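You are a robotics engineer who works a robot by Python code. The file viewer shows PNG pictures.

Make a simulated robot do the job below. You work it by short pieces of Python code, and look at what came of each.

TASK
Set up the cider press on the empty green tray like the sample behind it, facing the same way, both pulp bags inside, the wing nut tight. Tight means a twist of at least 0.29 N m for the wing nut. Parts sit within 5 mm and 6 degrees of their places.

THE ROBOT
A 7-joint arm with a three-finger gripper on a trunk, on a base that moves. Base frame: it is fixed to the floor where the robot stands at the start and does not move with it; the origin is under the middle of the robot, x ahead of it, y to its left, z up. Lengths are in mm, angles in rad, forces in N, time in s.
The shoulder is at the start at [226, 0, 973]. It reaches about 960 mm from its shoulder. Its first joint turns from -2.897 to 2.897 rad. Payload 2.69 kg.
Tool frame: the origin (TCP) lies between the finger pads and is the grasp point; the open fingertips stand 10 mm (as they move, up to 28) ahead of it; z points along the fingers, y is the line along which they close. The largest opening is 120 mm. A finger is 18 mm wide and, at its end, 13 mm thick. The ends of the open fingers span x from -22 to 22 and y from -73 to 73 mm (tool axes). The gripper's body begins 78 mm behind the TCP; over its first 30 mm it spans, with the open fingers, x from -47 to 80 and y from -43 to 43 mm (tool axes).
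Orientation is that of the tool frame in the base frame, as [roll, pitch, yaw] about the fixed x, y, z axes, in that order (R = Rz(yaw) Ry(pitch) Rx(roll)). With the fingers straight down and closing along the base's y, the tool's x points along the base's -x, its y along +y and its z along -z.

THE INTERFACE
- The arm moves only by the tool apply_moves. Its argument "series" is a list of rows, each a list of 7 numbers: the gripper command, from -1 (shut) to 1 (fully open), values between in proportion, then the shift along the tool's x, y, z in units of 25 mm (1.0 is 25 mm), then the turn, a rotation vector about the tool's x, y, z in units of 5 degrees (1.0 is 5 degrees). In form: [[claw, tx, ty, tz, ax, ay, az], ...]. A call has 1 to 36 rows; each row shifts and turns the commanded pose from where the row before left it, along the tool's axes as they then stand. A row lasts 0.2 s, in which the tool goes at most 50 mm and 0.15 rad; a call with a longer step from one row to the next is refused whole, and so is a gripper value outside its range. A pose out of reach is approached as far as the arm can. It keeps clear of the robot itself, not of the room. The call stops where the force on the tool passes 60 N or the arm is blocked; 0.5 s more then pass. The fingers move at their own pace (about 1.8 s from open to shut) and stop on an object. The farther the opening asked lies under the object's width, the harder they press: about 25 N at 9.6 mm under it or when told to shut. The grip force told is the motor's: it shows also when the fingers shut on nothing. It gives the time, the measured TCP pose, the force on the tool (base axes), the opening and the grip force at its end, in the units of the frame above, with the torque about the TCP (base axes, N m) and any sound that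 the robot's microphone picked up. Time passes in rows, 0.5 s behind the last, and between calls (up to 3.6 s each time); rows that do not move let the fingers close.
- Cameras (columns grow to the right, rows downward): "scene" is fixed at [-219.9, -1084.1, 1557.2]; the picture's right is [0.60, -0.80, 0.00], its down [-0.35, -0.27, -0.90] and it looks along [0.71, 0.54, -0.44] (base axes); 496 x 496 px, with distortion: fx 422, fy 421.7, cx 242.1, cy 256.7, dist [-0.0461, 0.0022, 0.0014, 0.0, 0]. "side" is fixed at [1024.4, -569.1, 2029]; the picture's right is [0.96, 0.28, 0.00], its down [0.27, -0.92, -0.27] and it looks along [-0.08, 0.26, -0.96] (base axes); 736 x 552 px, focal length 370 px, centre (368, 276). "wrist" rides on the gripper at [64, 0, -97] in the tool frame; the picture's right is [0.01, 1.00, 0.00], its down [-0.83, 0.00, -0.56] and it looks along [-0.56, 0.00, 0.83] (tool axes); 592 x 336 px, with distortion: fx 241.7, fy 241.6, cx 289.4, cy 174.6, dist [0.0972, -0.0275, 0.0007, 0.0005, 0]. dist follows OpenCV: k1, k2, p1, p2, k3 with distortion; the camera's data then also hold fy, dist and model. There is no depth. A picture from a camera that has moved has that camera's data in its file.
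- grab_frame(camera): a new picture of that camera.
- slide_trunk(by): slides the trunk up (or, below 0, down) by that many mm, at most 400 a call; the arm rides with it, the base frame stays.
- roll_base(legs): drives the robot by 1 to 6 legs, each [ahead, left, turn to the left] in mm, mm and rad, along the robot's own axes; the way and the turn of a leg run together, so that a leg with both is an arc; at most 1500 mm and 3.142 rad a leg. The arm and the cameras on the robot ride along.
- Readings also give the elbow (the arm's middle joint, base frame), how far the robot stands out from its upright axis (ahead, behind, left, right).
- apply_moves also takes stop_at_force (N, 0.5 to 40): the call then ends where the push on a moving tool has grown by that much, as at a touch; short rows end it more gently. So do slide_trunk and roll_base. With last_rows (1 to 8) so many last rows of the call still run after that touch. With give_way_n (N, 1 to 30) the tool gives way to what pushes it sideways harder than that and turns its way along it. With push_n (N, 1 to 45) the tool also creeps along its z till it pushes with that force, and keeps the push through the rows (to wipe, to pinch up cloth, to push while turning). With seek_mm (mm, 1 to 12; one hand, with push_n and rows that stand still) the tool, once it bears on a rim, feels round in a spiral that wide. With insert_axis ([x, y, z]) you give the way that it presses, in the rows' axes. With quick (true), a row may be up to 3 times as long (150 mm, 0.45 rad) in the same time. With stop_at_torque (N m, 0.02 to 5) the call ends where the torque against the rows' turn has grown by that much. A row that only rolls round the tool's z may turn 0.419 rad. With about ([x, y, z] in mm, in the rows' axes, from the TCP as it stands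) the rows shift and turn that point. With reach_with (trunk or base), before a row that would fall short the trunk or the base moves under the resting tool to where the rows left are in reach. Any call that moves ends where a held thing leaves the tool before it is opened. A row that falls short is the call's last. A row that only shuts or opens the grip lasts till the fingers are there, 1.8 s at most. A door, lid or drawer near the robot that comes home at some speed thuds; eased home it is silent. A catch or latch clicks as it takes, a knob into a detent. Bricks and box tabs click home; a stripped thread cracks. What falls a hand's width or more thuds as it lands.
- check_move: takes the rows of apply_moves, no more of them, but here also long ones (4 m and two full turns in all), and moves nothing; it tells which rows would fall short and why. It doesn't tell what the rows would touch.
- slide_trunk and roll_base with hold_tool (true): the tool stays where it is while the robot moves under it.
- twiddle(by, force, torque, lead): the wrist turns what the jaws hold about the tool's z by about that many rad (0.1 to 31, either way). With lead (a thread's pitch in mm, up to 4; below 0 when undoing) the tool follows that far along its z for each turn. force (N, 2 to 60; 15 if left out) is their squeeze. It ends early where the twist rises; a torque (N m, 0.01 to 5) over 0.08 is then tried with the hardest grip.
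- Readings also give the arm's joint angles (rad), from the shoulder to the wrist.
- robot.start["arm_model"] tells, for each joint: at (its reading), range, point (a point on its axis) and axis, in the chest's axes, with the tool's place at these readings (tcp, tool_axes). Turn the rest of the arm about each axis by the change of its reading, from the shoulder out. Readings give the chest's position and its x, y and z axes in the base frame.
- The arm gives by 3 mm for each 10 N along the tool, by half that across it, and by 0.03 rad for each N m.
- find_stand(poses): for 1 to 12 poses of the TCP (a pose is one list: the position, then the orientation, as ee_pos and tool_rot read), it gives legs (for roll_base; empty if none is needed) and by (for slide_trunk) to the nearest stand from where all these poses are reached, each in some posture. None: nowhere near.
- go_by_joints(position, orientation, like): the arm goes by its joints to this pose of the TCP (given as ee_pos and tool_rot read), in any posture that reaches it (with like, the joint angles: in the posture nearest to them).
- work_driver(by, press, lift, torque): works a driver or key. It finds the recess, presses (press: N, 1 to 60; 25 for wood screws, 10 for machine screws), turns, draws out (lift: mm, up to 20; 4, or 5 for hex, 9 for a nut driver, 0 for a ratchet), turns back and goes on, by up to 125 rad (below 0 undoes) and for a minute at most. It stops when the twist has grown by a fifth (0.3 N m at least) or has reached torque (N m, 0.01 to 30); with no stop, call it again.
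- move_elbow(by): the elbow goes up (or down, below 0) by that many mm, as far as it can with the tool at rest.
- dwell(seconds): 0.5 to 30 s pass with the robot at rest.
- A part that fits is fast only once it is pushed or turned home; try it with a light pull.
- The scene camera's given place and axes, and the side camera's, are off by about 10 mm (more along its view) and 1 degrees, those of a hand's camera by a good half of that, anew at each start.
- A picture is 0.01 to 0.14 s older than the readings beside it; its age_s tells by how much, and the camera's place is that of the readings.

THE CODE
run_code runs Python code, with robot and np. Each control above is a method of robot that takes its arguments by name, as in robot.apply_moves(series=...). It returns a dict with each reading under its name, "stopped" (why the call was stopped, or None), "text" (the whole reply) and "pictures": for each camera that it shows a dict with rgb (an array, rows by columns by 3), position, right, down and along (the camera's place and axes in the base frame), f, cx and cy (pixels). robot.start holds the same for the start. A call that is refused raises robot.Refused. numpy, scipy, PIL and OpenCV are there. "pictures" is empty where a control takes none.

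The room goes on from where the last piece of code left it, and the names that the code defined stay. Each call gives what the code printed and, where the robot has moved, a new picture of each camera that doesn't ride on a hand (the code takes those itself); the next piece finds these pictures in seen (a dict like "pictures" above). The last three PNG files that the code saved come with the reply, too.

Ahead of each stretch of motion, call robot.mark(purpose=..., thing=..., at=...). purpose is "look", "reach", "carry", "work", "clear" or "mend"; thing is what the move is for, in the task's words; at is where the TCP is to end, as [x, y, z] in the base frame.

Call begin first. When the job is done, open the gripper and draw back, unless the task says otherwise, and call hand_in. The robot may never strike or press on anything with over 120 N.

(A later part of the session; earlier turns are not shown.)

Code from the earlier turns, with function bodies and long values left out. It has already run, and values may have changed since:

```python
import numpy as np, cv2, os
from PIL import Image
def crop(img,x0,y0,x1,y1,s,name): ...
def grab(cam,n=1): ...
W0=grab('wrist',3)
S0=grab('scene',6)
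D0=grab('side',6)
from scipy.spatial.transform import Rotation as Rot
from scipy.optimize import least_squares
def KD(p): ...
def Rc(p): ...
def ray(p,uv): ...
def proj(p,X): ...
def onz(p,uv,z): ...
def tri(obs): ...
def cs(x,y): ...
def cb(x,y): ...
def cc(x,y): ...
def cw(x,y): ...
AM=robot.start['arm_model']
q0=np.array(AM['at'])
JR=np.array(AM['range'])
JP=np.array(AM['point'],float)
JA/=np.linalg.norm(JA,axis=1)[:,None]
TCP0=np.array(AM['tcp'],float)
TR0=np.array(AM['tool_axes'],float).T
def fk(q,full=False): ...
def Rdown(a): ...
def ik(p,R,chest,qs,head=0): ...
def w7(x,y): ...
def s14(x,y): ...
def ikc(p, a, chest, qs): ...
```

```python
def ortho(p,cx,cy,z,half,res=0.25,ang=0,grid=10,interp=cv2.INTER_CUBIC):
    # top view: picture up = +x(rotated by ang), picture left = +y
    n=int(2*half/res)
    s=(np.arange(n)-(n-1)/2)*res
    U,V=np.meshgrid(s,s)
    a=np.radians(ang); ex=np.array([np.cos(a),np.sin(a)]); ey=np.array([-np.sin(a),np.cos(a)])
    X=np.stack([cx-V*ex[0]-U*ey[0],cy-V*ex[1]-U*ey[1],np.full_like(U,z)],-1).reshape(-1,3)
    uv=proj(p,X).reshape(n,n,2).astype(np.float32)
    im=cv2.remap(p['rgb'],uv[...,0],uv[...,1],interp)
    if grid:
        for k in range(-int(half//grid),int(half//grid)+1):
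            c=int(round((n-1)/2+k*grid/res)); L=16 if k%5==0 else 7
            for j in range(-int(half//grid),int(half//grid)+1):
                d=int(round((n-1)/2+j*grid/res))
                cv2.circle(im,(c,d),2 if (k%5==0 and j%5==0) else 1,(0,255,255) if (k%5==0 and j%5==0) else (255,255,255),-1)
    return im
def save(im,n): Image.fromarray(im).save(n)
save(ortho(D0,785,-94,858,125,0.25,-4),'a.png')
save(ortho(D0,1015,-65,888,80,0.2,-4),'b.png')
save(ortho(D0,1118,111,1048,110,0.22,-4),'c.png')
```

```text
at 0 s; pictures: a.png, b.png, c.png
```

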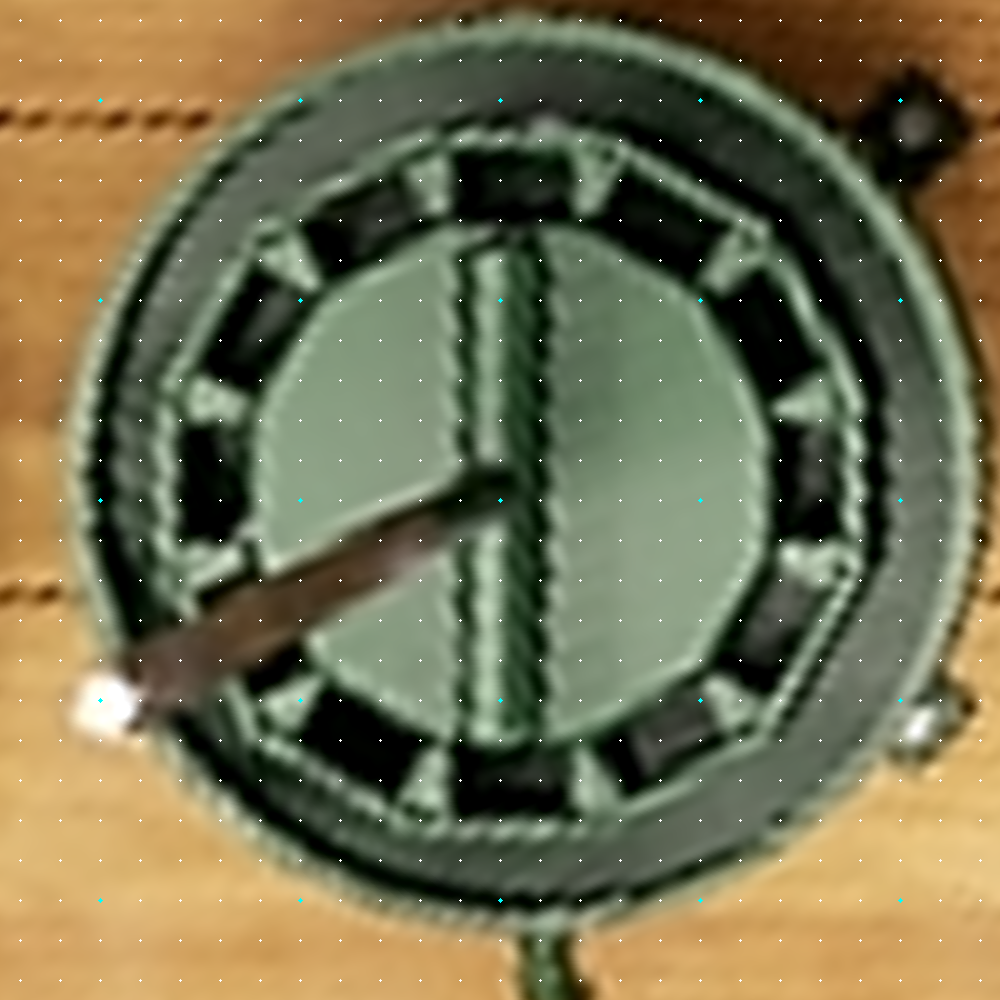

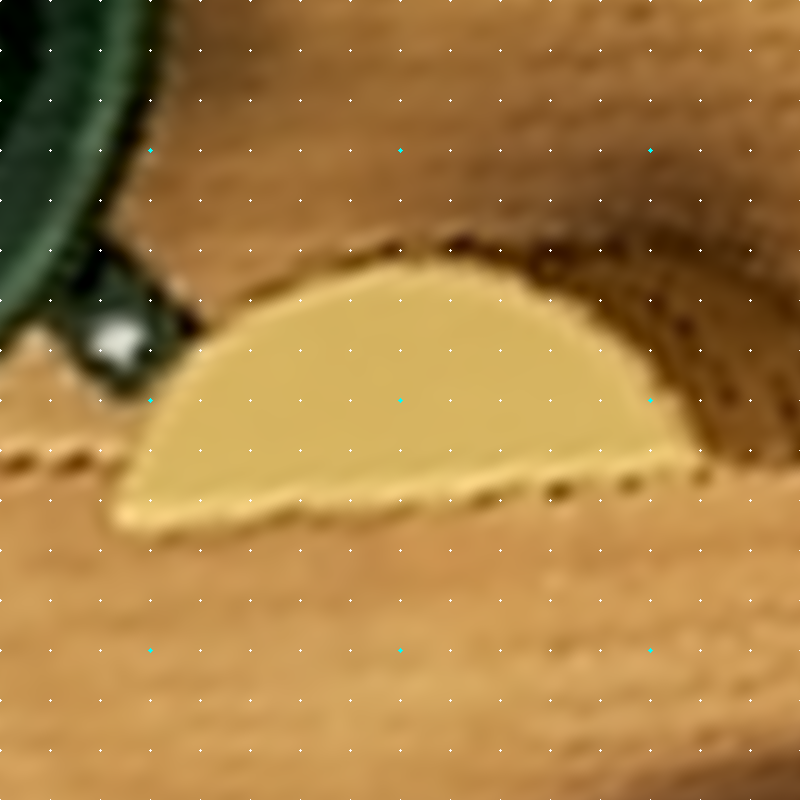

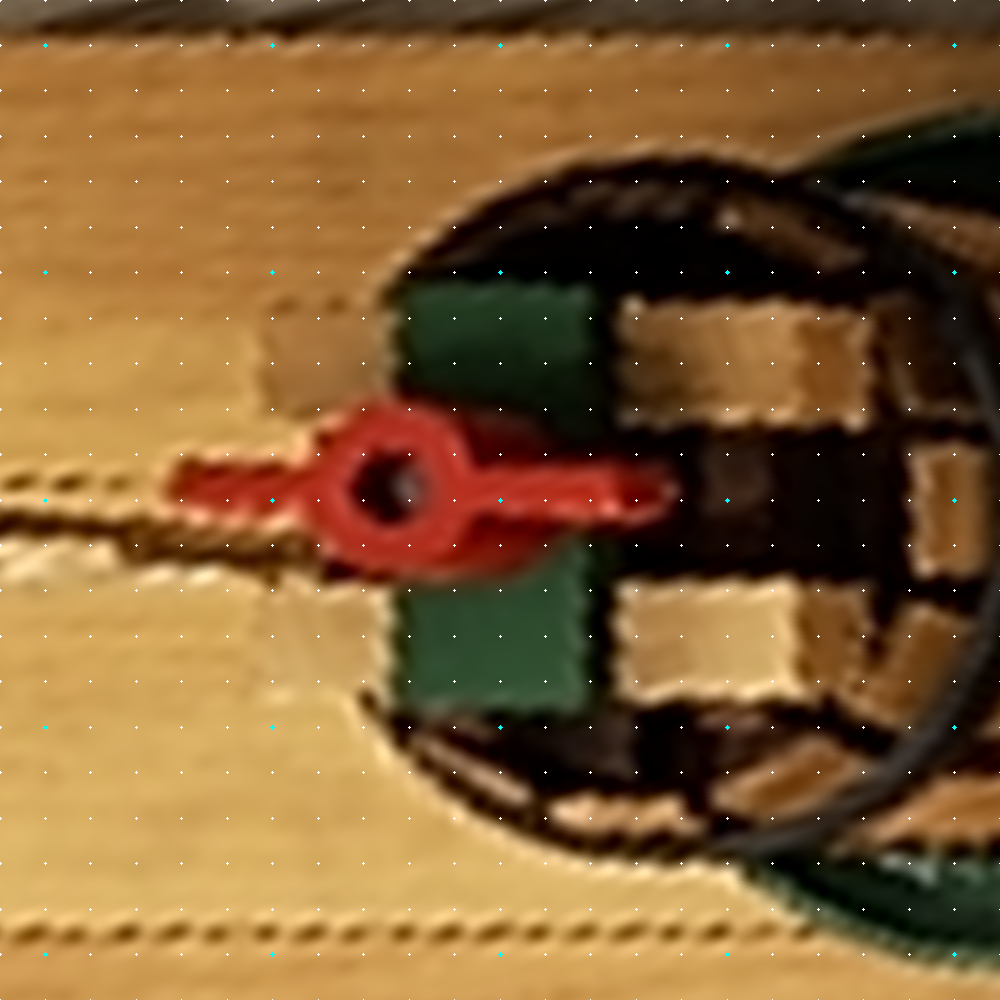

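```python
def Rt(a,beta=0):
    # heading a of tool y; lean by beta (deg) so that the wrist moves to the camera side (+x of the tool)
    return Rdown(a)@Rot.from_euler('y',-np.radians(beta)).as_matrix()
def ikR(p,Rl,chest,qs):
    pl=np.array(p)-chest
    mid=JR.mean(1); half=(JR[:,1]-JR[:,0])/2
    def f(q):
        aa,b=fk(q); return np.r_[aa-pl,300*Rot.from_matrix(Rl.T@b).as_rotvec(),1.0*(((q-mid)/half)**4)[:6],0.3*(q-qs)]
    lo=JR[:,0].copy(); hi=JR[:,1].copy(); lo[6]=-9; hi[6]=9
    s=least_squares(f,np.clip(qs,lo+1e-3,hi-1e-3),bounds=(lo,hi))
    return s.x,np.linalg.norm(s.fun[:6])
print(Rt(90,20))
for base in [(200,-250),(180,-280)]:
    chest=np.array([base[0]+127,base[1],1030.]); print(base)
    for nm,p,a,b in [('bag1',(1020,-95,885),-177,20),('bag1 up',(1020,-95,1010),-177,20),('placeL',(815,-58,980),-94,20),('placeL up',(815,-58,1060),-94,20),('bag2',(1050,-583,880),25,20),('bag2 up',(1050,-583,1000),25,20),('placeR',(755,-127,980),86,20)]:
        qs=q0.copy(); qs[6]=-2.2+np.radians(90-a)
        q,e=ikR(p,Rt(a,b),chest,qs); pts=fk(q,True)[2]+chest
        print('  ',nm,q,round(e,1),'elbow',pts[3],'wrist',pts[5])
```

```text
[[-0.94  0.    0.34]
 [ 0.    1.   -0.  ]
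 [-0.34  0.   -0.94]]
(200, -250)
   bag1 [ 0.55  1.63 -1.45  1.35 -1.28  1.47  2.33] 0.0 elbow [ 751.44 -407.72 1056.63] wrist [1024.24 -175.4  1106.2 ]
   bag1 up [ 0.49  1.8  -1.33  1.2  -1.18  1.64  2.32] 0.0 elbow [ 750.93 -384.13 1118.99] wrist [1024.24 -175.4  1231.2 ]
   placeL [ 0.51  1.88 -1.4   1.68 -0.9   1.78  1.35] 0.0 elbow [ 741.5  -386.22 1145.66] wrist [ 895.35  -63.58 1201.19]
   placeL up [ 0.48  1.97 -1.31  1.55 -0.81  1.91  1.35] 0.0 elbow [ 733.36 -370.7  1179.73] wrist [ 895.35  -63.58 1281.19]
   bag2 [ 0.98  1.72 -1.6   1.12 -1.75  1.5  -1.86] 0.0 elbow [ 655.07 -525.72 1082.96] wrist [1016.   -509.99 1101.2 ]
   bag2 up [ 0.92  1.86 -1.5   0.96 -1.7   1.66 -1.98] 0.0 elbow [ 664.91 -501.64 1134.51] wrist [1016.  -510.  1221.2]
   placeR [ 0.84  1.88 -1.09  2.4  -1.35  1.69 -1.45] 0.0 elbow [ 675.97 -480.23 1155.91] wrist [ 674.65 -121.34 1201.19]
(180, -280)
   bag1 [ 0.44  1.63 -1.45  1.22 -1.29  1.47  2.31] 0.0 elbow [ 746.49 -401.89 1057.13] wrist [1024.24 -175.4  1106.2 ]
   bag1 up [ 0.37  1.8  -1.35  1.06 -1.2   1.65  2.29] 0.0 elbow [ 744.04 -375.45 1120.21] wrist [1024.24 -175.4  1231.2 ]
   placeL [ 0.41  1.89 -1.44  1.56 -0.91  1.79  1.33] 0.0 elbow [ 733.98 -382.55 1145.81] wrist [ 895.35  -63.58 1201.19]
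   placeL up [ 0.37  1.98 -1.36  1.43 -0.83  1.92  1.32] 0.0 elbow [ 724.53 -366.08 1180.37] wrist [ 895.35  -63.58 1281.19]
   bag2 [ 0.9   1.72 -1.62  1.07 -1.75  1.51 -1.83] 0.0 elbow [ 655.72 -537.15 1083.45] wrist [1016.   -509.99 1101.19]
   bag2 up [ 0.83  1.86 -1.51  0.9  -1.7   1.67 -1.96] 0.0 elbow [ 664.66 -511.1  1135.11] wrist [1016.  -510.  1221.2]
   placeR [ 0.73  1.89 -1.15  2.31 -1.4   1.7  -1.44] 0.0 elbow [ 680.66 -480.19 1156.  ] wrist [ 674.65 -121.34 1201.19]
at 0 s; pictures: none, as the robot has not moved
```

```python
LAST=dict(robot.start)
VIEWS={}
def Rof(r): return Rot.from_euler('xyz',r['tool_rot']).as_matrix()
def upd(r,show=True):
    global LAST
    LAST=r
    if show:
        R=Rof(r)
        print('t',r['time'],'pos',r['ee_pos'],'head %.1f'%np.degrees(np.arctan2(R[1,1],R[0,1])),'zaxis',np.round(R[:,2],3).tolist(),'F',r['contact_force'],'M',r['moment'],'w',r['grip_width'],'gf',r['grip_force'],'stop',r['stopped'])
        print('   q',r['joint angles'],'elbow',r['elbow'],'chest',r['chest position'])
    return r
def view(name,n=3,fn='a.png',s=2):
    p=grab('wrist',n); p['ee']=np.array(LAST['ee_pos'],float); p['R']=Rof(LAST); p['w']=LAST['grip_width']; VIEWS[name]=p
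    if fn: Image.fromarray(p['rgb']).resize((592*s,336*s),Image.BICUBIC).save(fn)
    return p
W0['ee']=np.array(LAST['ee_pos'],float); W0['R']=Rof(LAST); VIEWS['w0']=W0
robot.mark(purpose='reach',thing='pulp bag',at=[673,36,1153])
r=upd(robot.slide_trunk(by=55)); print(r['text'])
view('w1',fn='a.png')
r=upd(robot.roll_base(legs=[[190,-260,0]])); print(r['text'])
view('w2',fn='b.png')
```

```text
t 1.3 pos [483.4, 298.1, 1153.5] head 90.0 zaxis [-0.0, 0.001, -1.0] F [-0.1, 0.1, -0.4] M [0.04, 0.0, 0.03] w 120.0 gf 0.0 stop None
   q [0.162, 2.084, -1.002, 1.677, -0.937, 1.997, -1.332] elbow [530.7, -21.3, 1221.6] chest [125.3, -0.8, 1027.7]
time: 1.3
ee_pos: [483.4, 298.1, 1153.5]
tool_rot: [3.141, 0.0, -3.141]
contact_force: [-0.1, 0.1, -0.4]
moment: [0.04, 0.0, 0.03]
grip_width: 120.0
grip_force: 0.0
joint angles: [0.162, 2.084, -1.002, 1.677, -0.937, 1.997, -1.332]
elbow: [530.7, -21.3, 1221.6]
trunk travel left (down, up): [-605.0, 8.0]
robot x, y, heading: [-0.5, 2.4, -0.004]
stands out: [603.0, 306.0, 379.0, 306.0]
chest position: [125.3, -0.8, 1027.7]
chest axes: [[1.0, 0.0, -0.0001], [0.0, 1.0, 0.0], [0.0001, 0.0, 1.0]]
t 4.1 pos [672.5, 41.2, 1154.1] head 90.2 zaxis [0.001, -0.002, -1.0] F [-0.3, -0.7, -0.5] M [-0.02, 0.02, -0.03] w 120.0 gf 0.0 stop None
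   q [0.162, 2.086, -1.002, 1.677, -0.937, 1.997, -1.332] elbow [722.0, -275.1, 1221.1] chest [315.7, -256.2, 1027.6]
time: 4.1
ee_pos: [672.5, 41.2, 1154.1]
tool_rot: [-3.14, 0.001, -3.138]
contact_force: [-0.3, -0.7, -0.5]
moment: [-0.02, 0.02, -0.03]
grip_width: 120.0
grip_force: 0.0
joint angles: [0.162, 2.086, -1.002, 1.677, -0.937, 1.997, -1.332]
elbow: [722.0, -275.1, 1221.1]
trunk travel left (down, up): [-605.0, 8.0]
robot x, y, heading: [191.8, -257.8, 0.005]
stands out: [603.0, 306.0, 379.0, 306.0]
chest position: [315.7, -256.2, 1027.6]
chest axes: [[1.0, 0.0032, -0.0001], [-0.0032, 1.0, 0.0001], [0.0001, -0.0001, 1.0]]
at 4 s; pictures: scene, side, a.png, b.png
```

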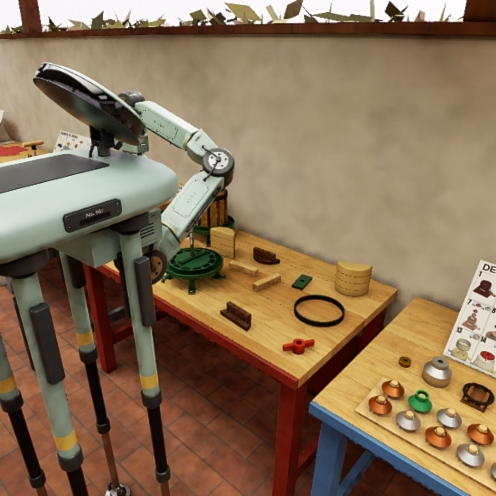

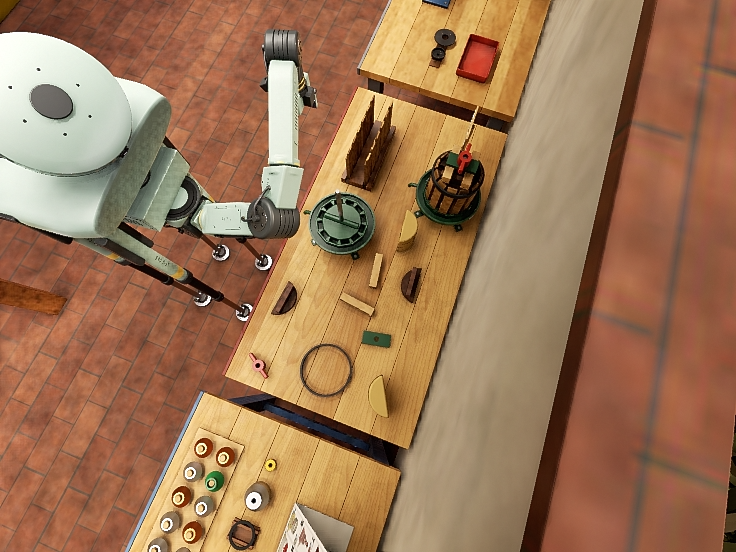

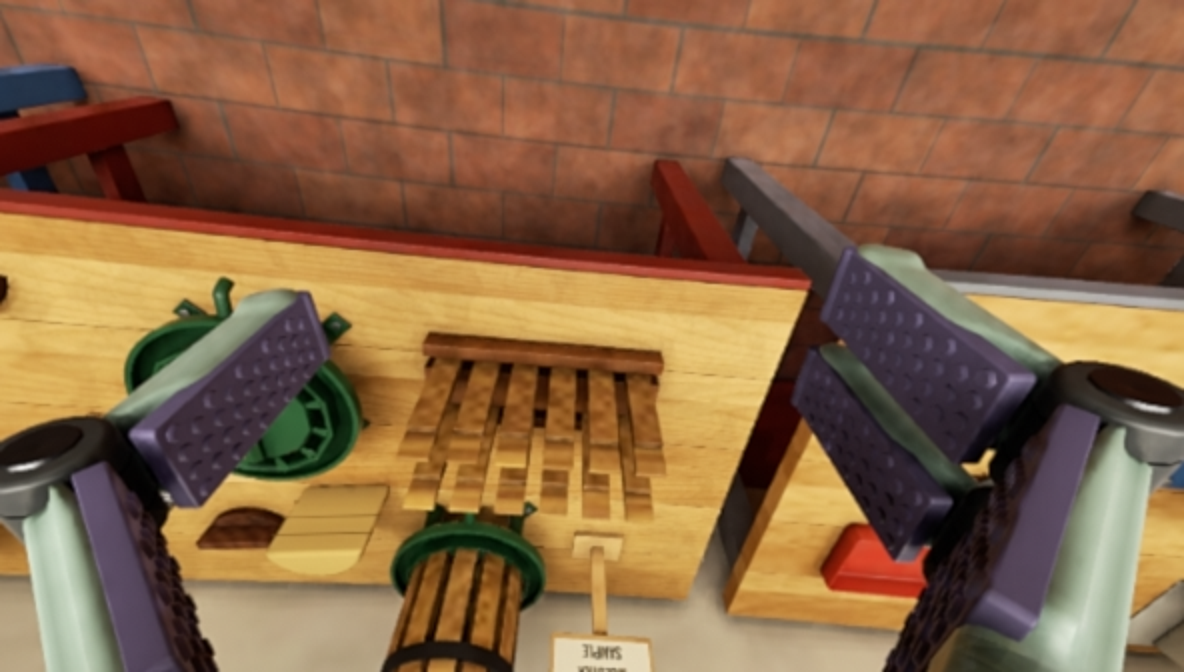

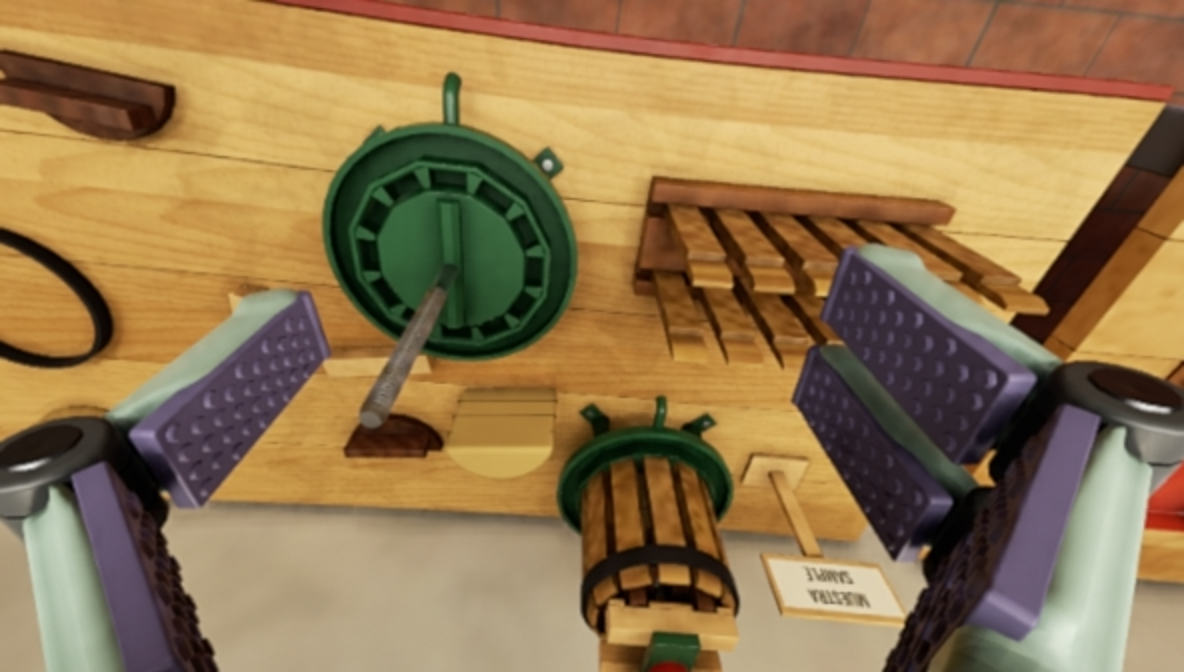

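```python
for k in ['w0','w1','w2']:
    p=VIEWS[k]; print(k,p['R'].T@(p['position']-p['ee']), np.round(Rc(p)@p['R'],4).tolist())
CMD=[np.array(LAST['ee_pos'],float),Rof(LAST)]
GRIP=1.0
def gcmd(w): return float(np.clip(w/60-1,-1,1))
def sync():
    CMD[0]=np.array(LAST['ee_pos'],float); CMD[1]=Rof(LAST)
def plan(wps,v=40,w=0.14,blend=0.8,acc=2.5,start=None):
    """wps: list of (pos,R[,width]); returns list of poses (pos,R,grip) one per row, corners rounded, speed eased"""
    p0,R0=(CMD if start is None else start)
    Ps=[np.array(p0,float)]; Rs=[R0]; G=[GRIP]; T=[0.]
    for wp in wps:
        p=np.array(wp[0],float); R=wp[1] if wp[1] is not None else Rs[-1]
        g=gcmd(wp[2]) if len(wp)>2 and wp[2] is not None else G[-1]
        vv=wp[3] if len(wp)>3 else v
        d=max(np.linalg.norm(p-Ps[-1])/vv,Rot.from_matrix(Rs[-1].T@R).magnitude()/w,1e-3)
        Ps.append(p); Rs.append(R); G.append(g); T.append(T[-1]+d)
    T=np.array(T); Ps=np.array(Ps); L=T[-1]
    qs=Rot.from_matrix(np.array(Rs))
    from scipy.spatial.transform import Slerp
    sl=Slerp(T,qs)
    a=min(acc,np.sqrt(L*acc)); vp=a/acc; tot=L/vp+a
    n=max(int(np.ceil(tot)),1); out=[]
    for i in range(1,n+1):
        t=tot*i/n
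        s=0.5*vp*t*t/a if t<a else (L-0.5*vp*(tot-t)**2/a if t>tot-a else vp*(t-a/2))
        s=min(max(s,0),L); h=min(blend,s,L-s)
        ss=np.clip(s+np.linspace(-h,h,9),0,L)
        p=np.array([np.interp(ss,T,Ps[:,k]).mean() for k in range(3)])
        R=sl(ss).mean().as_matrix()
        out.append((p,R,float(np.interp(s,T,G))))
    return out
def torows(poses,start=None):
    p0,R0=(CMD if start is None else start); rows=[]
    for p,R,g in poses:
        rows.append([g]+list(R0.T@(p-p0)/25)+list(np.degrees(Rot.from_matrix(R0.T@R).as_rotvec())/5)); p0,R0=p,R
    return [[float(x) for x in r] for r in rows]
def run(poses,show=True,**kw):
    global GRIP
    for i in range(0,len(poses),36):
        ch=poses[i:i+36]
        r=robot.apply_moves(series=torows(ch),**kw); upd(r,show)
        GRIP=ch[-1][2]
        if r['stopped']:
            print('STOPPED:',r['stopped']); sync(); return r
        CMD[0],CMD[1]=ch[-1][0].copy(),ch[-1][1].copy()
    if show: print('   err',np.array(r['ee_pos'])-CMD[0],'rot err deg',np.degrees(Rot.from_matrix(Rof(r)@CMD[1].T).as_rotvec()))
    extra=[l for l in r['text'].split('\n') if l.split(':')[0] not in ('time','ee_pos','tool_rot','contact_force','moment','grip_width','grip_force','joint angles','elbow','trunk travel left (down, up)','robot x, y, heading','stands out','chest position','chest axes')]
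    if extra: print('   NOTE',extra)
    return r
def check(poses):
    k=max(1,int(np.ceil(len(poses)/36)))
    ps=poses[::-1][::k][::-1]
    return robot.check_move(series=torows(ps))['text']
def go(wps,v=40,w=0.14,blend=0.8,**kw): return run(plan(wps,v,w,blend),**kw)
full=plan([((800,30,1135),Rt(0)),((930,-40,1090),Rt(-90,5)),((1020,-95,990),Rt(-177,20))])
print(len(full),check(full))
```

```text
w0 [ 64.7  -0.3 -97.1] [[0.004, 1.0, 0.0001], [-0.8308, 0.0034, -0.5566], [-0.5566, 0.0022, 0.8308]]
w1 [ 63.   -1.  -98.2] [[0.0043, 1.0, -0.0002], [-0.8309, 0.0035, -0.5564], [-0.5564, 0.0026, 0.8309]]
w2 [ 64.6    0.28 -96.37] [[0.0046, 1.0, -0.0016], [-0.8325, 0.0029, -0.554], [-0.554, 0.0039, 0.8325]]
36 every row is in reach
at 4 s; pictures: scene, side
```

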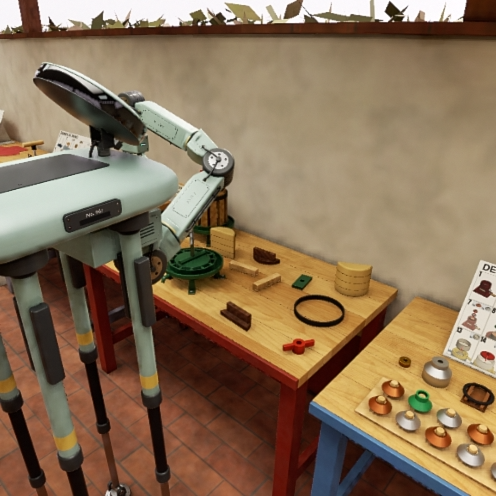

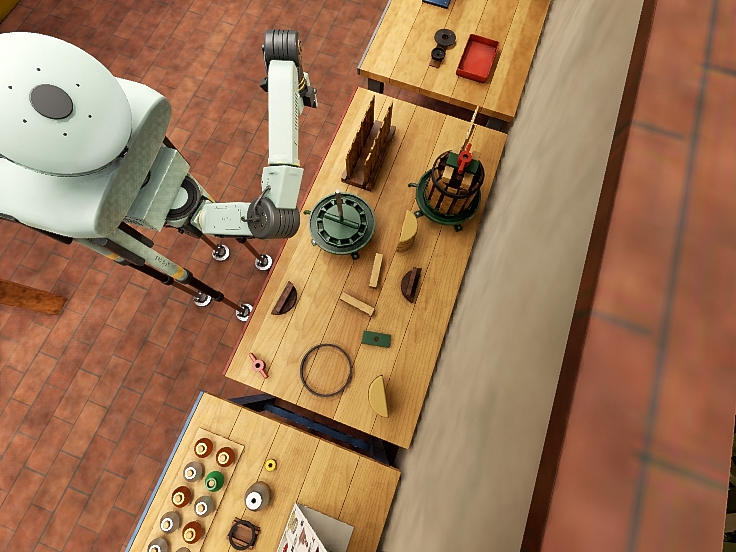

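```python
for k in ['w0','w1','w2']: print(k,VIEWS[k]['position'],np.round(Rc(VIEWS[k]),4).tolist())
robot.mark(purpose='reach',thing='pulp bag',at=[1020,-95,990])
go([((790,30,1130),Rt(0))]); view('w3',fn='a.png')
go([((925,-45,1085),Rt(-90,5))]); view('w4',fn='b.png')
go([((1020,-95,990),Rt(-177,20),85)]); view('w5',fn='c.png')
for k in ['w3','w4','w5']:
    p=VIEWS[k]; print(k,p['R'].T@(p['position']-p['ee']), np.round(Rc(p)@p['R'],4).tolist())
```

```text
w0 [ 418.2  296.  1195.6] [[-0.0046, 1.0, 0.0005], [0.8308, 0.0036, 0.5566], [0.5566, 0.003, -0.8308]]
w1 [ 420.4  297.  1251.7] [[-0.0049, 1.0, 0.0008], [0.8309, 0.0036, 0.5564], [0.5564, 0.0034, -0.8309]]
w2 [ 607.8   41.4 1250.4] [[-0.0082, 1.0, 0.0], [0.8319, 0.0068, 0.5548], [0.5548, 0.0046, -0.832]]
t 7.3 pos [791.3, 31.4, 1129.3] head -0.1 zaxis [-0.002, -0.001, -1.0] F [-0.1, 0.4, -0.8] M [0.0, 0.01, 0.01] w 120.0 gf 0.1 stop None
   q [0.237, 2.115, -1.22, 1.475, -1.025, 1.923, -0.131] elbow [720.3, -294.9, 1222.5] chest [316.2, -256.9, 1027.4]
   err [ 1.3  1.4 -0.7] rot err deg [-0.06  0.09 -0.1 ]
   NOTE ["joints allow a turn about the tool's z of: [3.142, -2.793]"]
t 10.5 pos [923.2, -43.3, 1084.8] head -90.2 zaxis [-0.091, -0.001, -0.996] F [-0.7, -0.9, -0.2] M [0.02, 0.01, -0.03] w 120.0 gf 0.1 stop None
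   q [0.288, 2.105, -1.504, 1.169, -1.014, 1.874, 0.99] elbow [723.0, -309.4, 1210.5] chest [316.8, -256.6, 1027.6]
   err [-1.8  1.7 -0.2] rot err deg [-0.09  0.21 -0.16]
   NOTE ["joints allow a turn about the tool's z of: [1.92, -4.014]"]
t 13.6 pos [1018.5, -93.6, 990.3] head -177.1 zaxis [-0.021, 0.344, -0.939] F [-0.1, 1.0, -0.3] M [-0.01, 0.01, -0.02] w 84.4 gf 0.0 stop None
   q [0.483, 1.951, -1.613, 1.169, -0.922, 1.468, 2.218] elbow [731.3, -381.3, 1157.7] chest [317.0, -257.4, 1026.5]
   err [-1.5  1.4  0.3] rot err deg [ 0.16  0.2  -0.08]
   NOTE ["joints allow a turn about the tool's z of: [0.873, -5.236]"]
w3 [ 63.    -1.07 -96.16] [[0.0041, 1.0, -0.0005], [-0.8309, 0.0032, -0.5565], [-0.5565, 0.0027, 0.8309]]
w4 [ 64.19   1.53 -95.53] [[0.0055, 1.0, 0.0011], [-0.8318, 0.0051, -0.555], [-0.555, 0.0021, 0.8319]]
w5 [ 64.28  -0.79 -96.69] [[0.0091, 1.0, -0.0024], [-0.8307, 0.0062, -0.5567], [-0.5566, 0.007, 0.8307]]
at 14 s; pictures: scene, side, a.png, b.png, c.png
```

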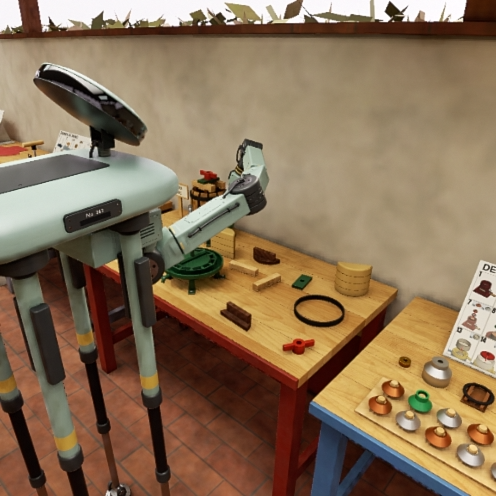

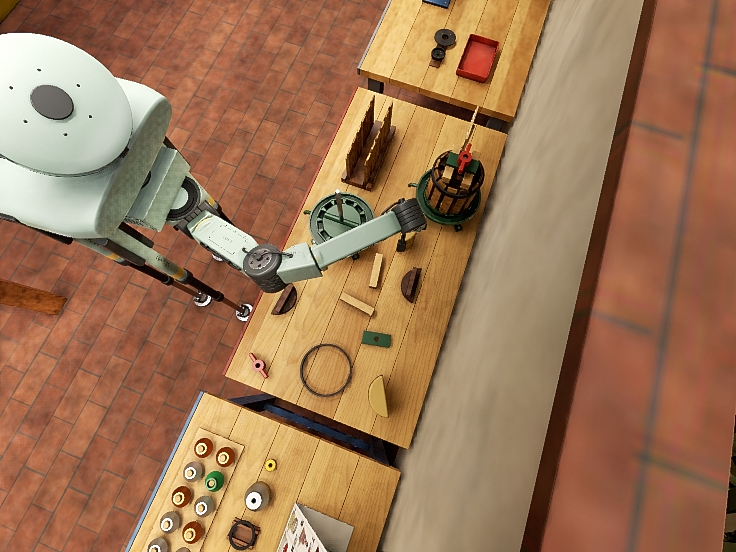

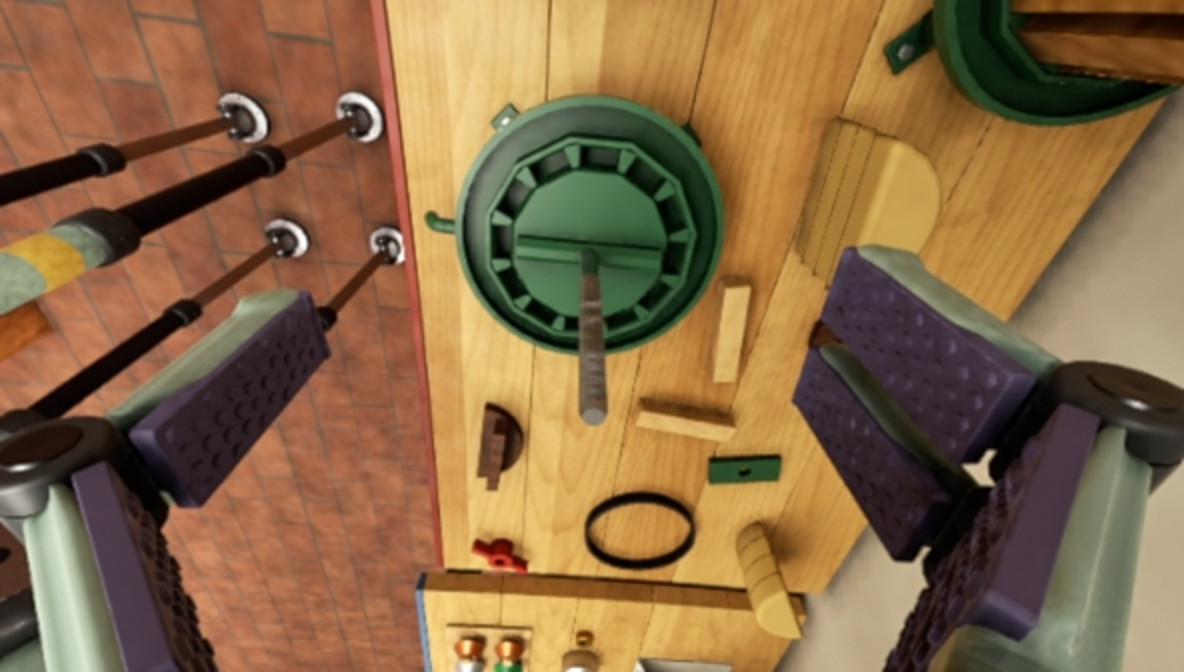

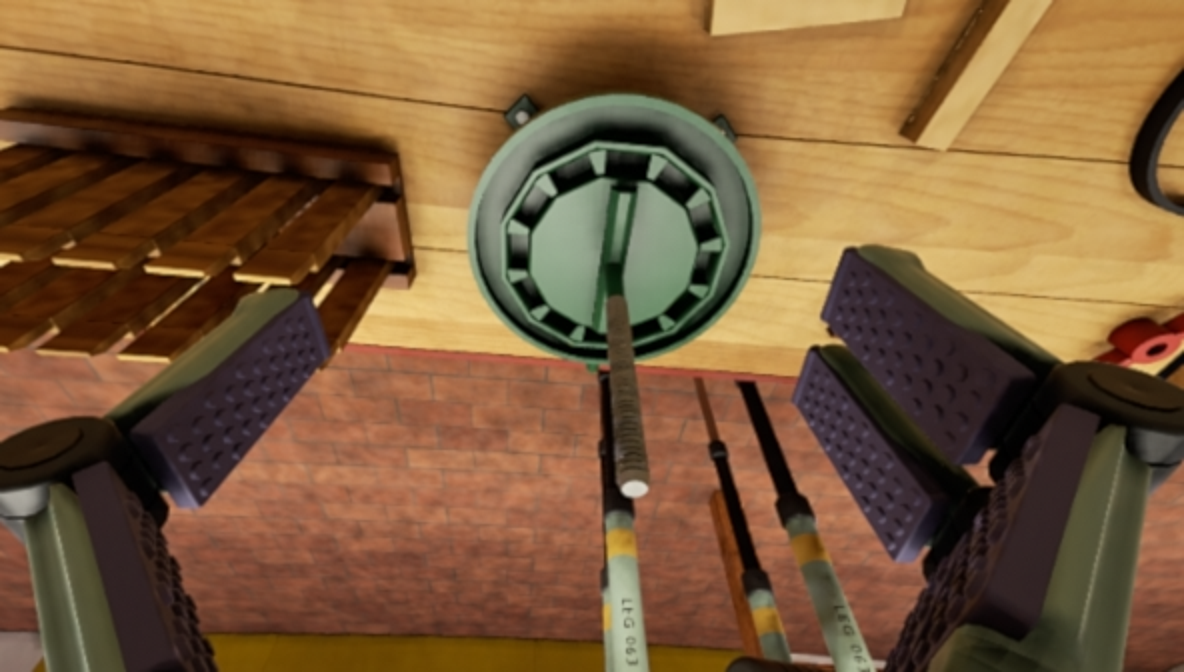

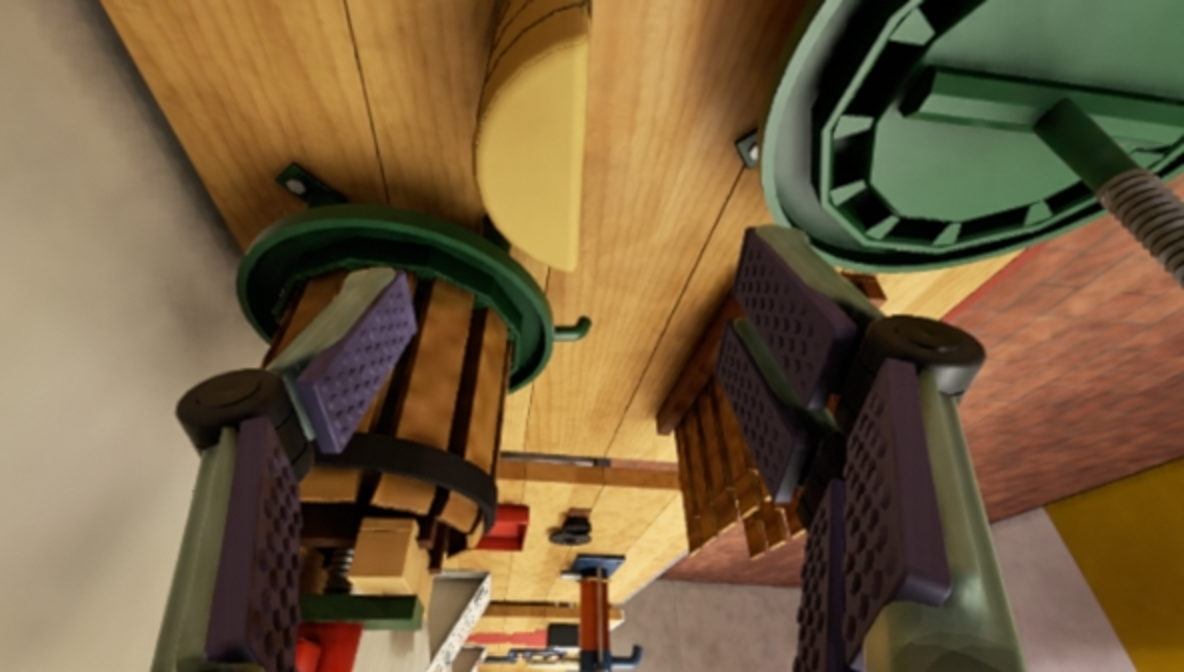

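```python
for k,f in zip(['w2','w3','w4'],'abc'):
    save(ortho(VIEWS[k],785,-90,858,125,0.25,-4),f+'.png')
print(tri([(VIEWS['w2'],cw(371,418)),(VIEWS['w3'],cw(593,416)),(VIEWS['w4'],cw(634,488))]))
print(tri([(VIEWS['w2'],cw(547,163)),(VIEWS['w3'],cw(506,121)),(VIEWS['w1'],cw(334,324))]))
print(tri([(VIEWS['w5'],cw(757,152)),(VIEWS['w4'],cw(522,117))]))
```

```text
(array([ 798.15,  -74.  , 1036.02]), [array([ 2.7, -0.6]), array([ 0.3, -0. ]), array([2.8, 1.5])])
(array([722.79,  12.79, 748.42]), [array([1.1, 0.3]), array([-0.9,  3.8]), array([2.1, 0.3])])
(array([891.56,   0.32, 750.15]), [array([-0.9,  0.2]), array([0.3, 0.8])])
at 14 s; pictures: a.png, b.png, c.png
```

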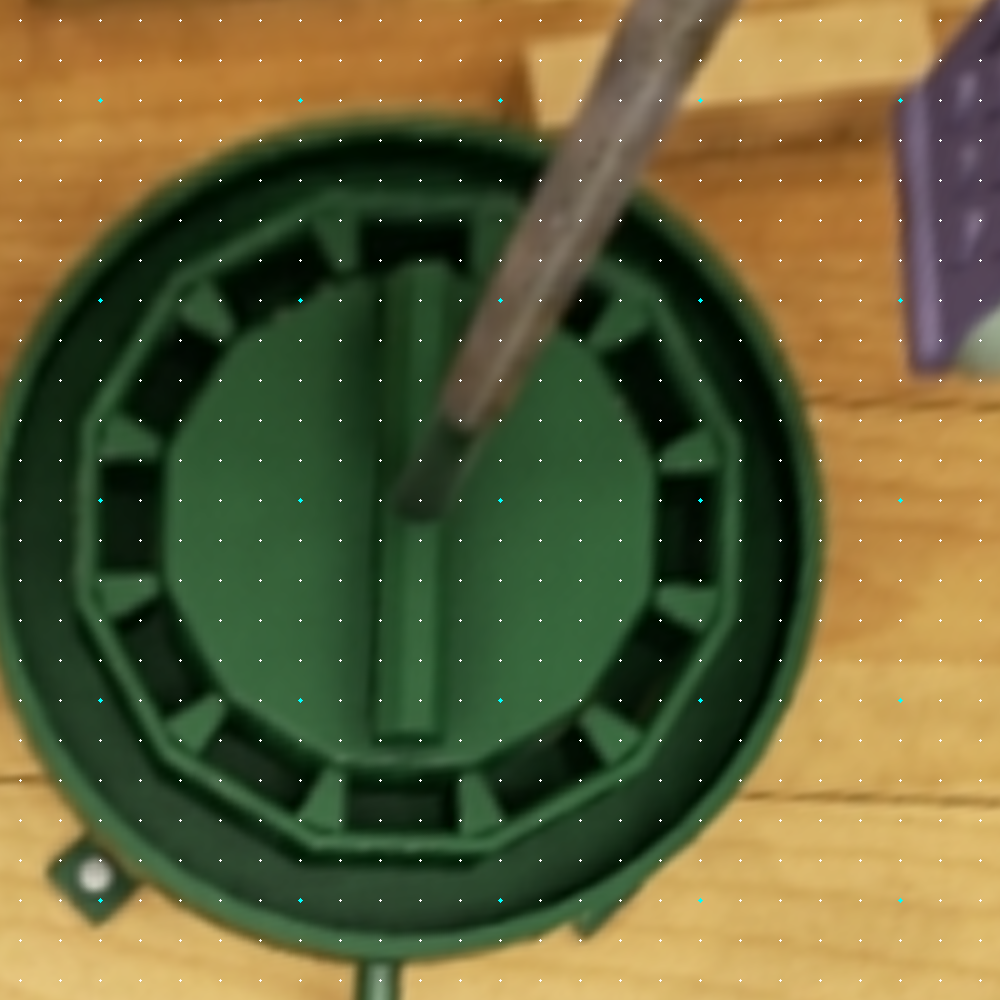

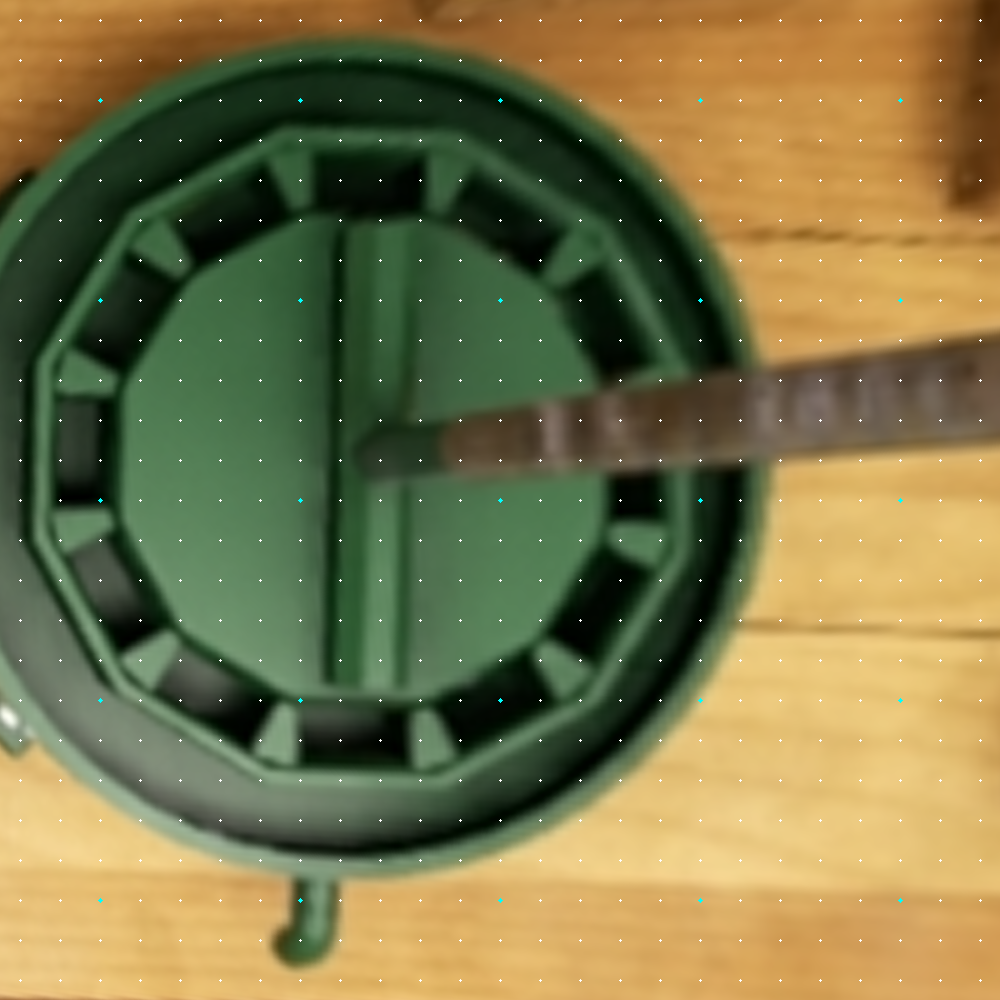

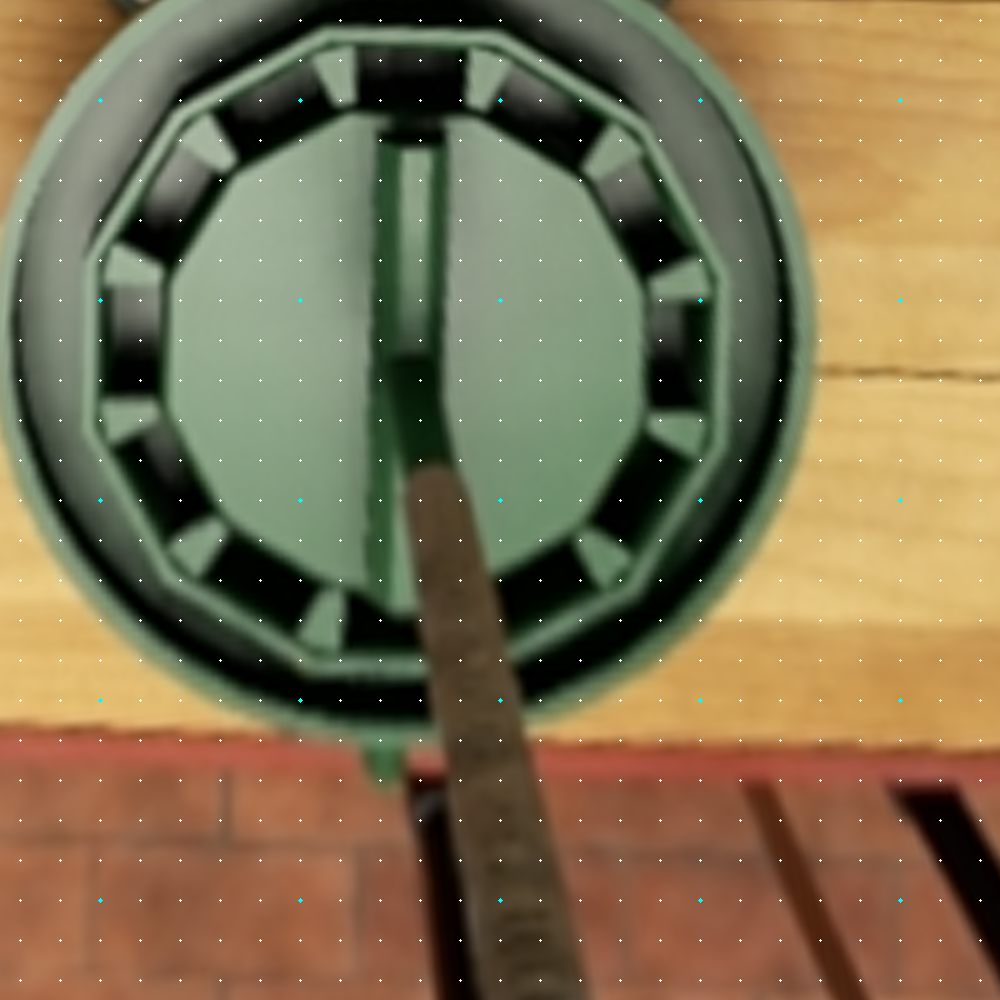

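```python
def oinv(p,cx,cy,z,half,res,ang,uv):
    n=int(2*half/res); U=(uv[0]-(n-1)/2)*res; V=(uv[1]-(n-1)/2)*res
    a=np.radians(ang); ex=np.array([np.cos(a),np.sin(a)]); ey=np.array([-np.sin(a),np.cos(a)])
    X=np.r_[np.array([cx,cy])-V*ex-U*ey,z]; return proj(p,X)
wed={'w2':{0:(338,243),1:(206,311),2:(128,440),3:(128,593),4:(194,727),5:(325,800),6:(478,803),7:(610,733),8:(688,605),9:(692,453),10:(619,320)},
'w3':{0:(293,178),1:(160,248),2:(85,375),3:(82,525),4:(150,656),5:(278,736),6:(431,738),7:(560,668),8:(637,541),10:(570,255),11:(446,180)},
'w4':{0:(337,75),1:(207,141),2:(131,266),3:(129,420),4:(198,548),5:(323,622),7:(603,560),8:(678,433),9:(680,283),10:(609,152),11:(485,78)}}
OBS=[]  # view, name, uv, sigma
for v in wed:
    for k,uv in wed[v].items(): OBS.append((v,'wed%d'%k,oinv(VIEWS[v],785,-90,858,125,.25,-4,uv),0.4))
for k,uv in {0:(432,182),1:(285,258),2:(215,402),3:(215,565),4:(285,705),5:(427,790),6:(593,787),7:(730,705),8:(812,563),9:(805,405),10:(735,262),11:(595,180)}.items():
    OBS.append(('side','wed%d'%k,oinv(D0,785,-94,858,125,.25,-4,uv),0.4))
for k,uv in {0:(913,27),10:(948,234),11:(850,193)}.items(): pass
OBS+=[('w5','wed11',cw(851,124),.6),('w5','wed0',cw(849,194),.6),('w5','wed1',cw(884,228),.6),('w5','wed2',cw(948,234),.6),('w5','wed10',cw(913,27),.8)]
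OBS+=[('w2','top',cw(371,418),.6),('w3','top',cw(593,416),.5),('w4','top',cw(634,488),.5),('side','top',cb(288,555),.5),('scene','top',cs(400,222),.7)]
OBS+=[('w2','boltNL',cw(547,163),.5),('w3','boltNL',cw(506,121),.5),('w1','boltNL',cw(334,324),.7),('w4','boltFL',cw(522,117),.5),('w5','boltFL',cw(757,152),.8)]
OBS+=[('w3','sboltNR',cw(905,52),.5),('w2','sboltNR',cw(590,413),.7),('side','sboltNR',cb(687,668),.5),('w5','sboltFR',cw(295,186),.5),('side','sboltFR',cb(891,741),.5)]
OBS+=[('w3','nut',cw(503,561),.7),('w4','nut',cw(1157,349),.7),('side','nut',cc(187,677),.4),('scene','nut',cs(835,767),.5)]
OBS+=[('w3','hole',cw(744,471),.5),('side','hole',cc(782,543),.5),('scene','hole',cs(849,522),.5)]
OBS+=[('w3','tc0',cw(443,569),.8),('side','tc0',cc(26,730),.6),('scene','tc0',cs(838,919),.8)]
OBS+=[('w2','tc1',cw(1170,100),.8),('w1','tc1',cw(808,289),.7),('w0','tc1',cw(823,312),.8),('side','tc1',cb(390,35),.6)]
OBS+=[('w1','tc2',cw(686,599),.8),('w0','tc2',cw(697,630),.8),('w2','tc2',cw(860,540),.8),('side','tc2',cb(1140,270),.6)]
OBS+=[('w2','rackc',cw(653,177),.7),('w0','rackc',w7(228,99),.6),('w1','rackc',cw(427,333),.7)]
OBS+=[('side','snut',cb(929,381),.5),('scene','snut',cs(476,87),.5)]
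OBS+=[('side','b2A',cc(810,726),.7),('scene','b2A',cs(993,449),.7),('side','b2B',cc(842,937),.7),('scene','b2B',cs(1129,463),.7),('w3','b2B',cw(800,638),.8)]
OBS+=[('side','b1A',cb(638,652),.7),('scene','b1A',cs(483,313),.7),('w5','b1A',cw(572,269),1.5)]
VIEWS['side']=D0; VIEWS['scene']=S0
def adj(p,dm,dv=np.zeros(6)):
    # dm: mount error in camera axes (3 shift mm, 3 rot rad); dv: view noise in base axes
    R=Rc(p); q=dict(p)
    pos=np.array(p['position'],float)+R.T@dm[:3]+dv[:3]
    R2=Rot.from_rotvec(dm[3:]).as_matrix().T@R@Rot.from_rotvec(dv[3:]).as_matrix().T
    q['position']=pos; q['right'],q['down'],q['along']=R2; return q
MOUNT_T=np.array([64.1,-0.3,-96.8]); MOUNT_R=np.array([[0.0050,1,-0.0004],[-0.831,0.004,-0.556],[-0.556,0.003,0.831]]); U,_,Vt=np.linalg.svd(MOUNT_R); MOUNT_R=U@Vt
def fused(p):
    if 'ee' not in p: return p
    q=dict(p); R=Rot.from_matrix([Rc(p).T,(MOUNT_R@p['R'].T).T]).mean().as_matrix().T
    q['position']=0.5*(p['position']+p['ee']+p['R']@MOUNT_T); q['right'],q['down'],q['along']=R; return q
def BA(OBS,verbose=True):
    vs=sorted({o[0] for o in OBS if o[0] not in('side','scene')})
    names=sorted({o[1] for o in OBS if not o[1].startswith('wed') and o[1]!='top'})
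    FV={v:fused(VIEWS[v]) for v in vs+['side','scene']}
    X0=[tri([(FV[o[0]],o[2]) for o in OBS if o[1]==n])[0] for n in names]
    x0=np.r_[np.zeros(18),[800,-72,830,-5,72,1036],np.zeros(6*len(vs)),np.ravel(X0)]
    def unpack(x):
        cams={v:adj(FV[v],x[:6],x[24+6*i:30+6*i]) for i,v in enumerate(vs)}
        cams['side']=adj(D0,x[6:12]); cams['scene']=adj(S0,x[12:18])
        P={n:x[24+6*len(vs)+3*i:][:3] for i,n in enumerate(names)}
        cx,cy,cz,th,rw,zt=x[18:24]
        for k in range(12):
            a=np.radians(th+15+30*k); P['wed%d'%k]=np.array([cx+rw*np.cos(a),cy+rw*np.sin(a),cz])
        P['top']=np.array([cx,cy,zt]); return cams,P
    def f(x):
        cams,P=unpack(x); r=[]
        for v in cams:
            oo=[o for o in OBS if o[0]==v]
            r.append(((proj(cams[v],np.array([P[o[1]] for o in oo]))-np.array([o[2] for o in oo]))/np.array([o[3] for o in oo])[:,None]).ravel())
        r.append(x[:6]/np.r_[[4]*3,[.008]*3]); r.append(x[6:18]/np.tile(np.r_[10,10,20,[.015]*3],2))
        r.append(x[24:24+6*len(vs)]/np.tile(np.r_[[.6]*3,[.0012]*3],len(vs)))
        tc=[P[n][2] for n in names if n.startswith('tc') or n=='rackc']; r.append((np.array(tc)-np.mean(tc))/1.0)
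        tc=[P[n][2] for n in names if 'bolt' in n]; r.append((np.array(tc)-np.mean(tc))/0.5)
        return np.concatenate(r)
    s=least_squares(f,x0,loss='soft_l1',f_scale=2,x_scale='jac'); x=s.x
    cams,P=unpack(x); sd=np.sqrt(np.diag(np.linalg.inv(s.jac.T@s.jac)))
    if verbose:
        print('cost',s.cost,len(s.fun)); print('wrist',x[:3],np.degrees(x[3:6]),'sd',sd[:3],np.degrees(sd[3:6])); print('side',x[6:9],np.degrees(x[9:12])); print('scene',x[12:15],np.degrees(x[15:18])); print('tray',x[18:24],'sd',sd[18:24])
        for n in names: print(n,P[n])
        for o in OBS:
            e=proj(cams[o[0]],P[o[1]])-o[2]
            if np.linalg.norm(e)>2.5*o[3]: print('  big',o[0],o[1],e)
    return x,cams,P
XB,CAMS,PTS=BA(OBS)
```

```text
cost 698.0984472538698 254
wrist [ -1.31  19.05 -26.04] [-0.42  0.69 -1.12] sd [0.96 6.46 9.38] [0.13 0.14 0.17]
side [  2.44 -11.13 -14.74] [0.35 0.84 0.05]
scene [  3.62 -23.33  13.32] [-0.23 -0.14 -1.32]
tray [ 802.05  -71.07  863.17   -3.89   77.98 1074.4 ] sd [ 0.75  0.64 11.19  0.22  0.35 11.21]
b1A [1013.86   21.78  880.66]
b2A [1075.08 -530.14  891.33]
b2B [1123.77 -639.31  894.81]
boltFL [884.97   1.32 785.05]
boltNL [728.09  13.88 785.35]
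hole [1029.32 -417.57  794.07]
nut [ 684.56 -610.5   812.38]
rackc [740.82 118.69 779.83]
sboltFR [1214.85   35.56  785.29]
sboltNR [1050.44   68.12  785.41]
snut [1136.53  141.54 1087.27]
tc0 [ 583.81 -675.22  779.85]
tc1 [670.59 559.67 779.76]
tc2 [1313.38  520.15  779.63]
  big w5 wed11 [ 22.71 -12.69]
  big w5 wed0 [-3.82 -8.24]
  big w5 wed1 [-22.94   2.79]
  big w5 wed2 [-37.59  15.17]
  big w5 wed10 [47.8  -6.46]
  big w5 boltFL [-0.19 14.47]
  big side sboltFR [0.45 5.65]
  big w3 nut [-1.8   0.49]
  big scene b1A [0.41 2.56]
  big w5 b1A [ 0.49 10.44]
at 14 s; pictures: none, as the robot has not moved
```

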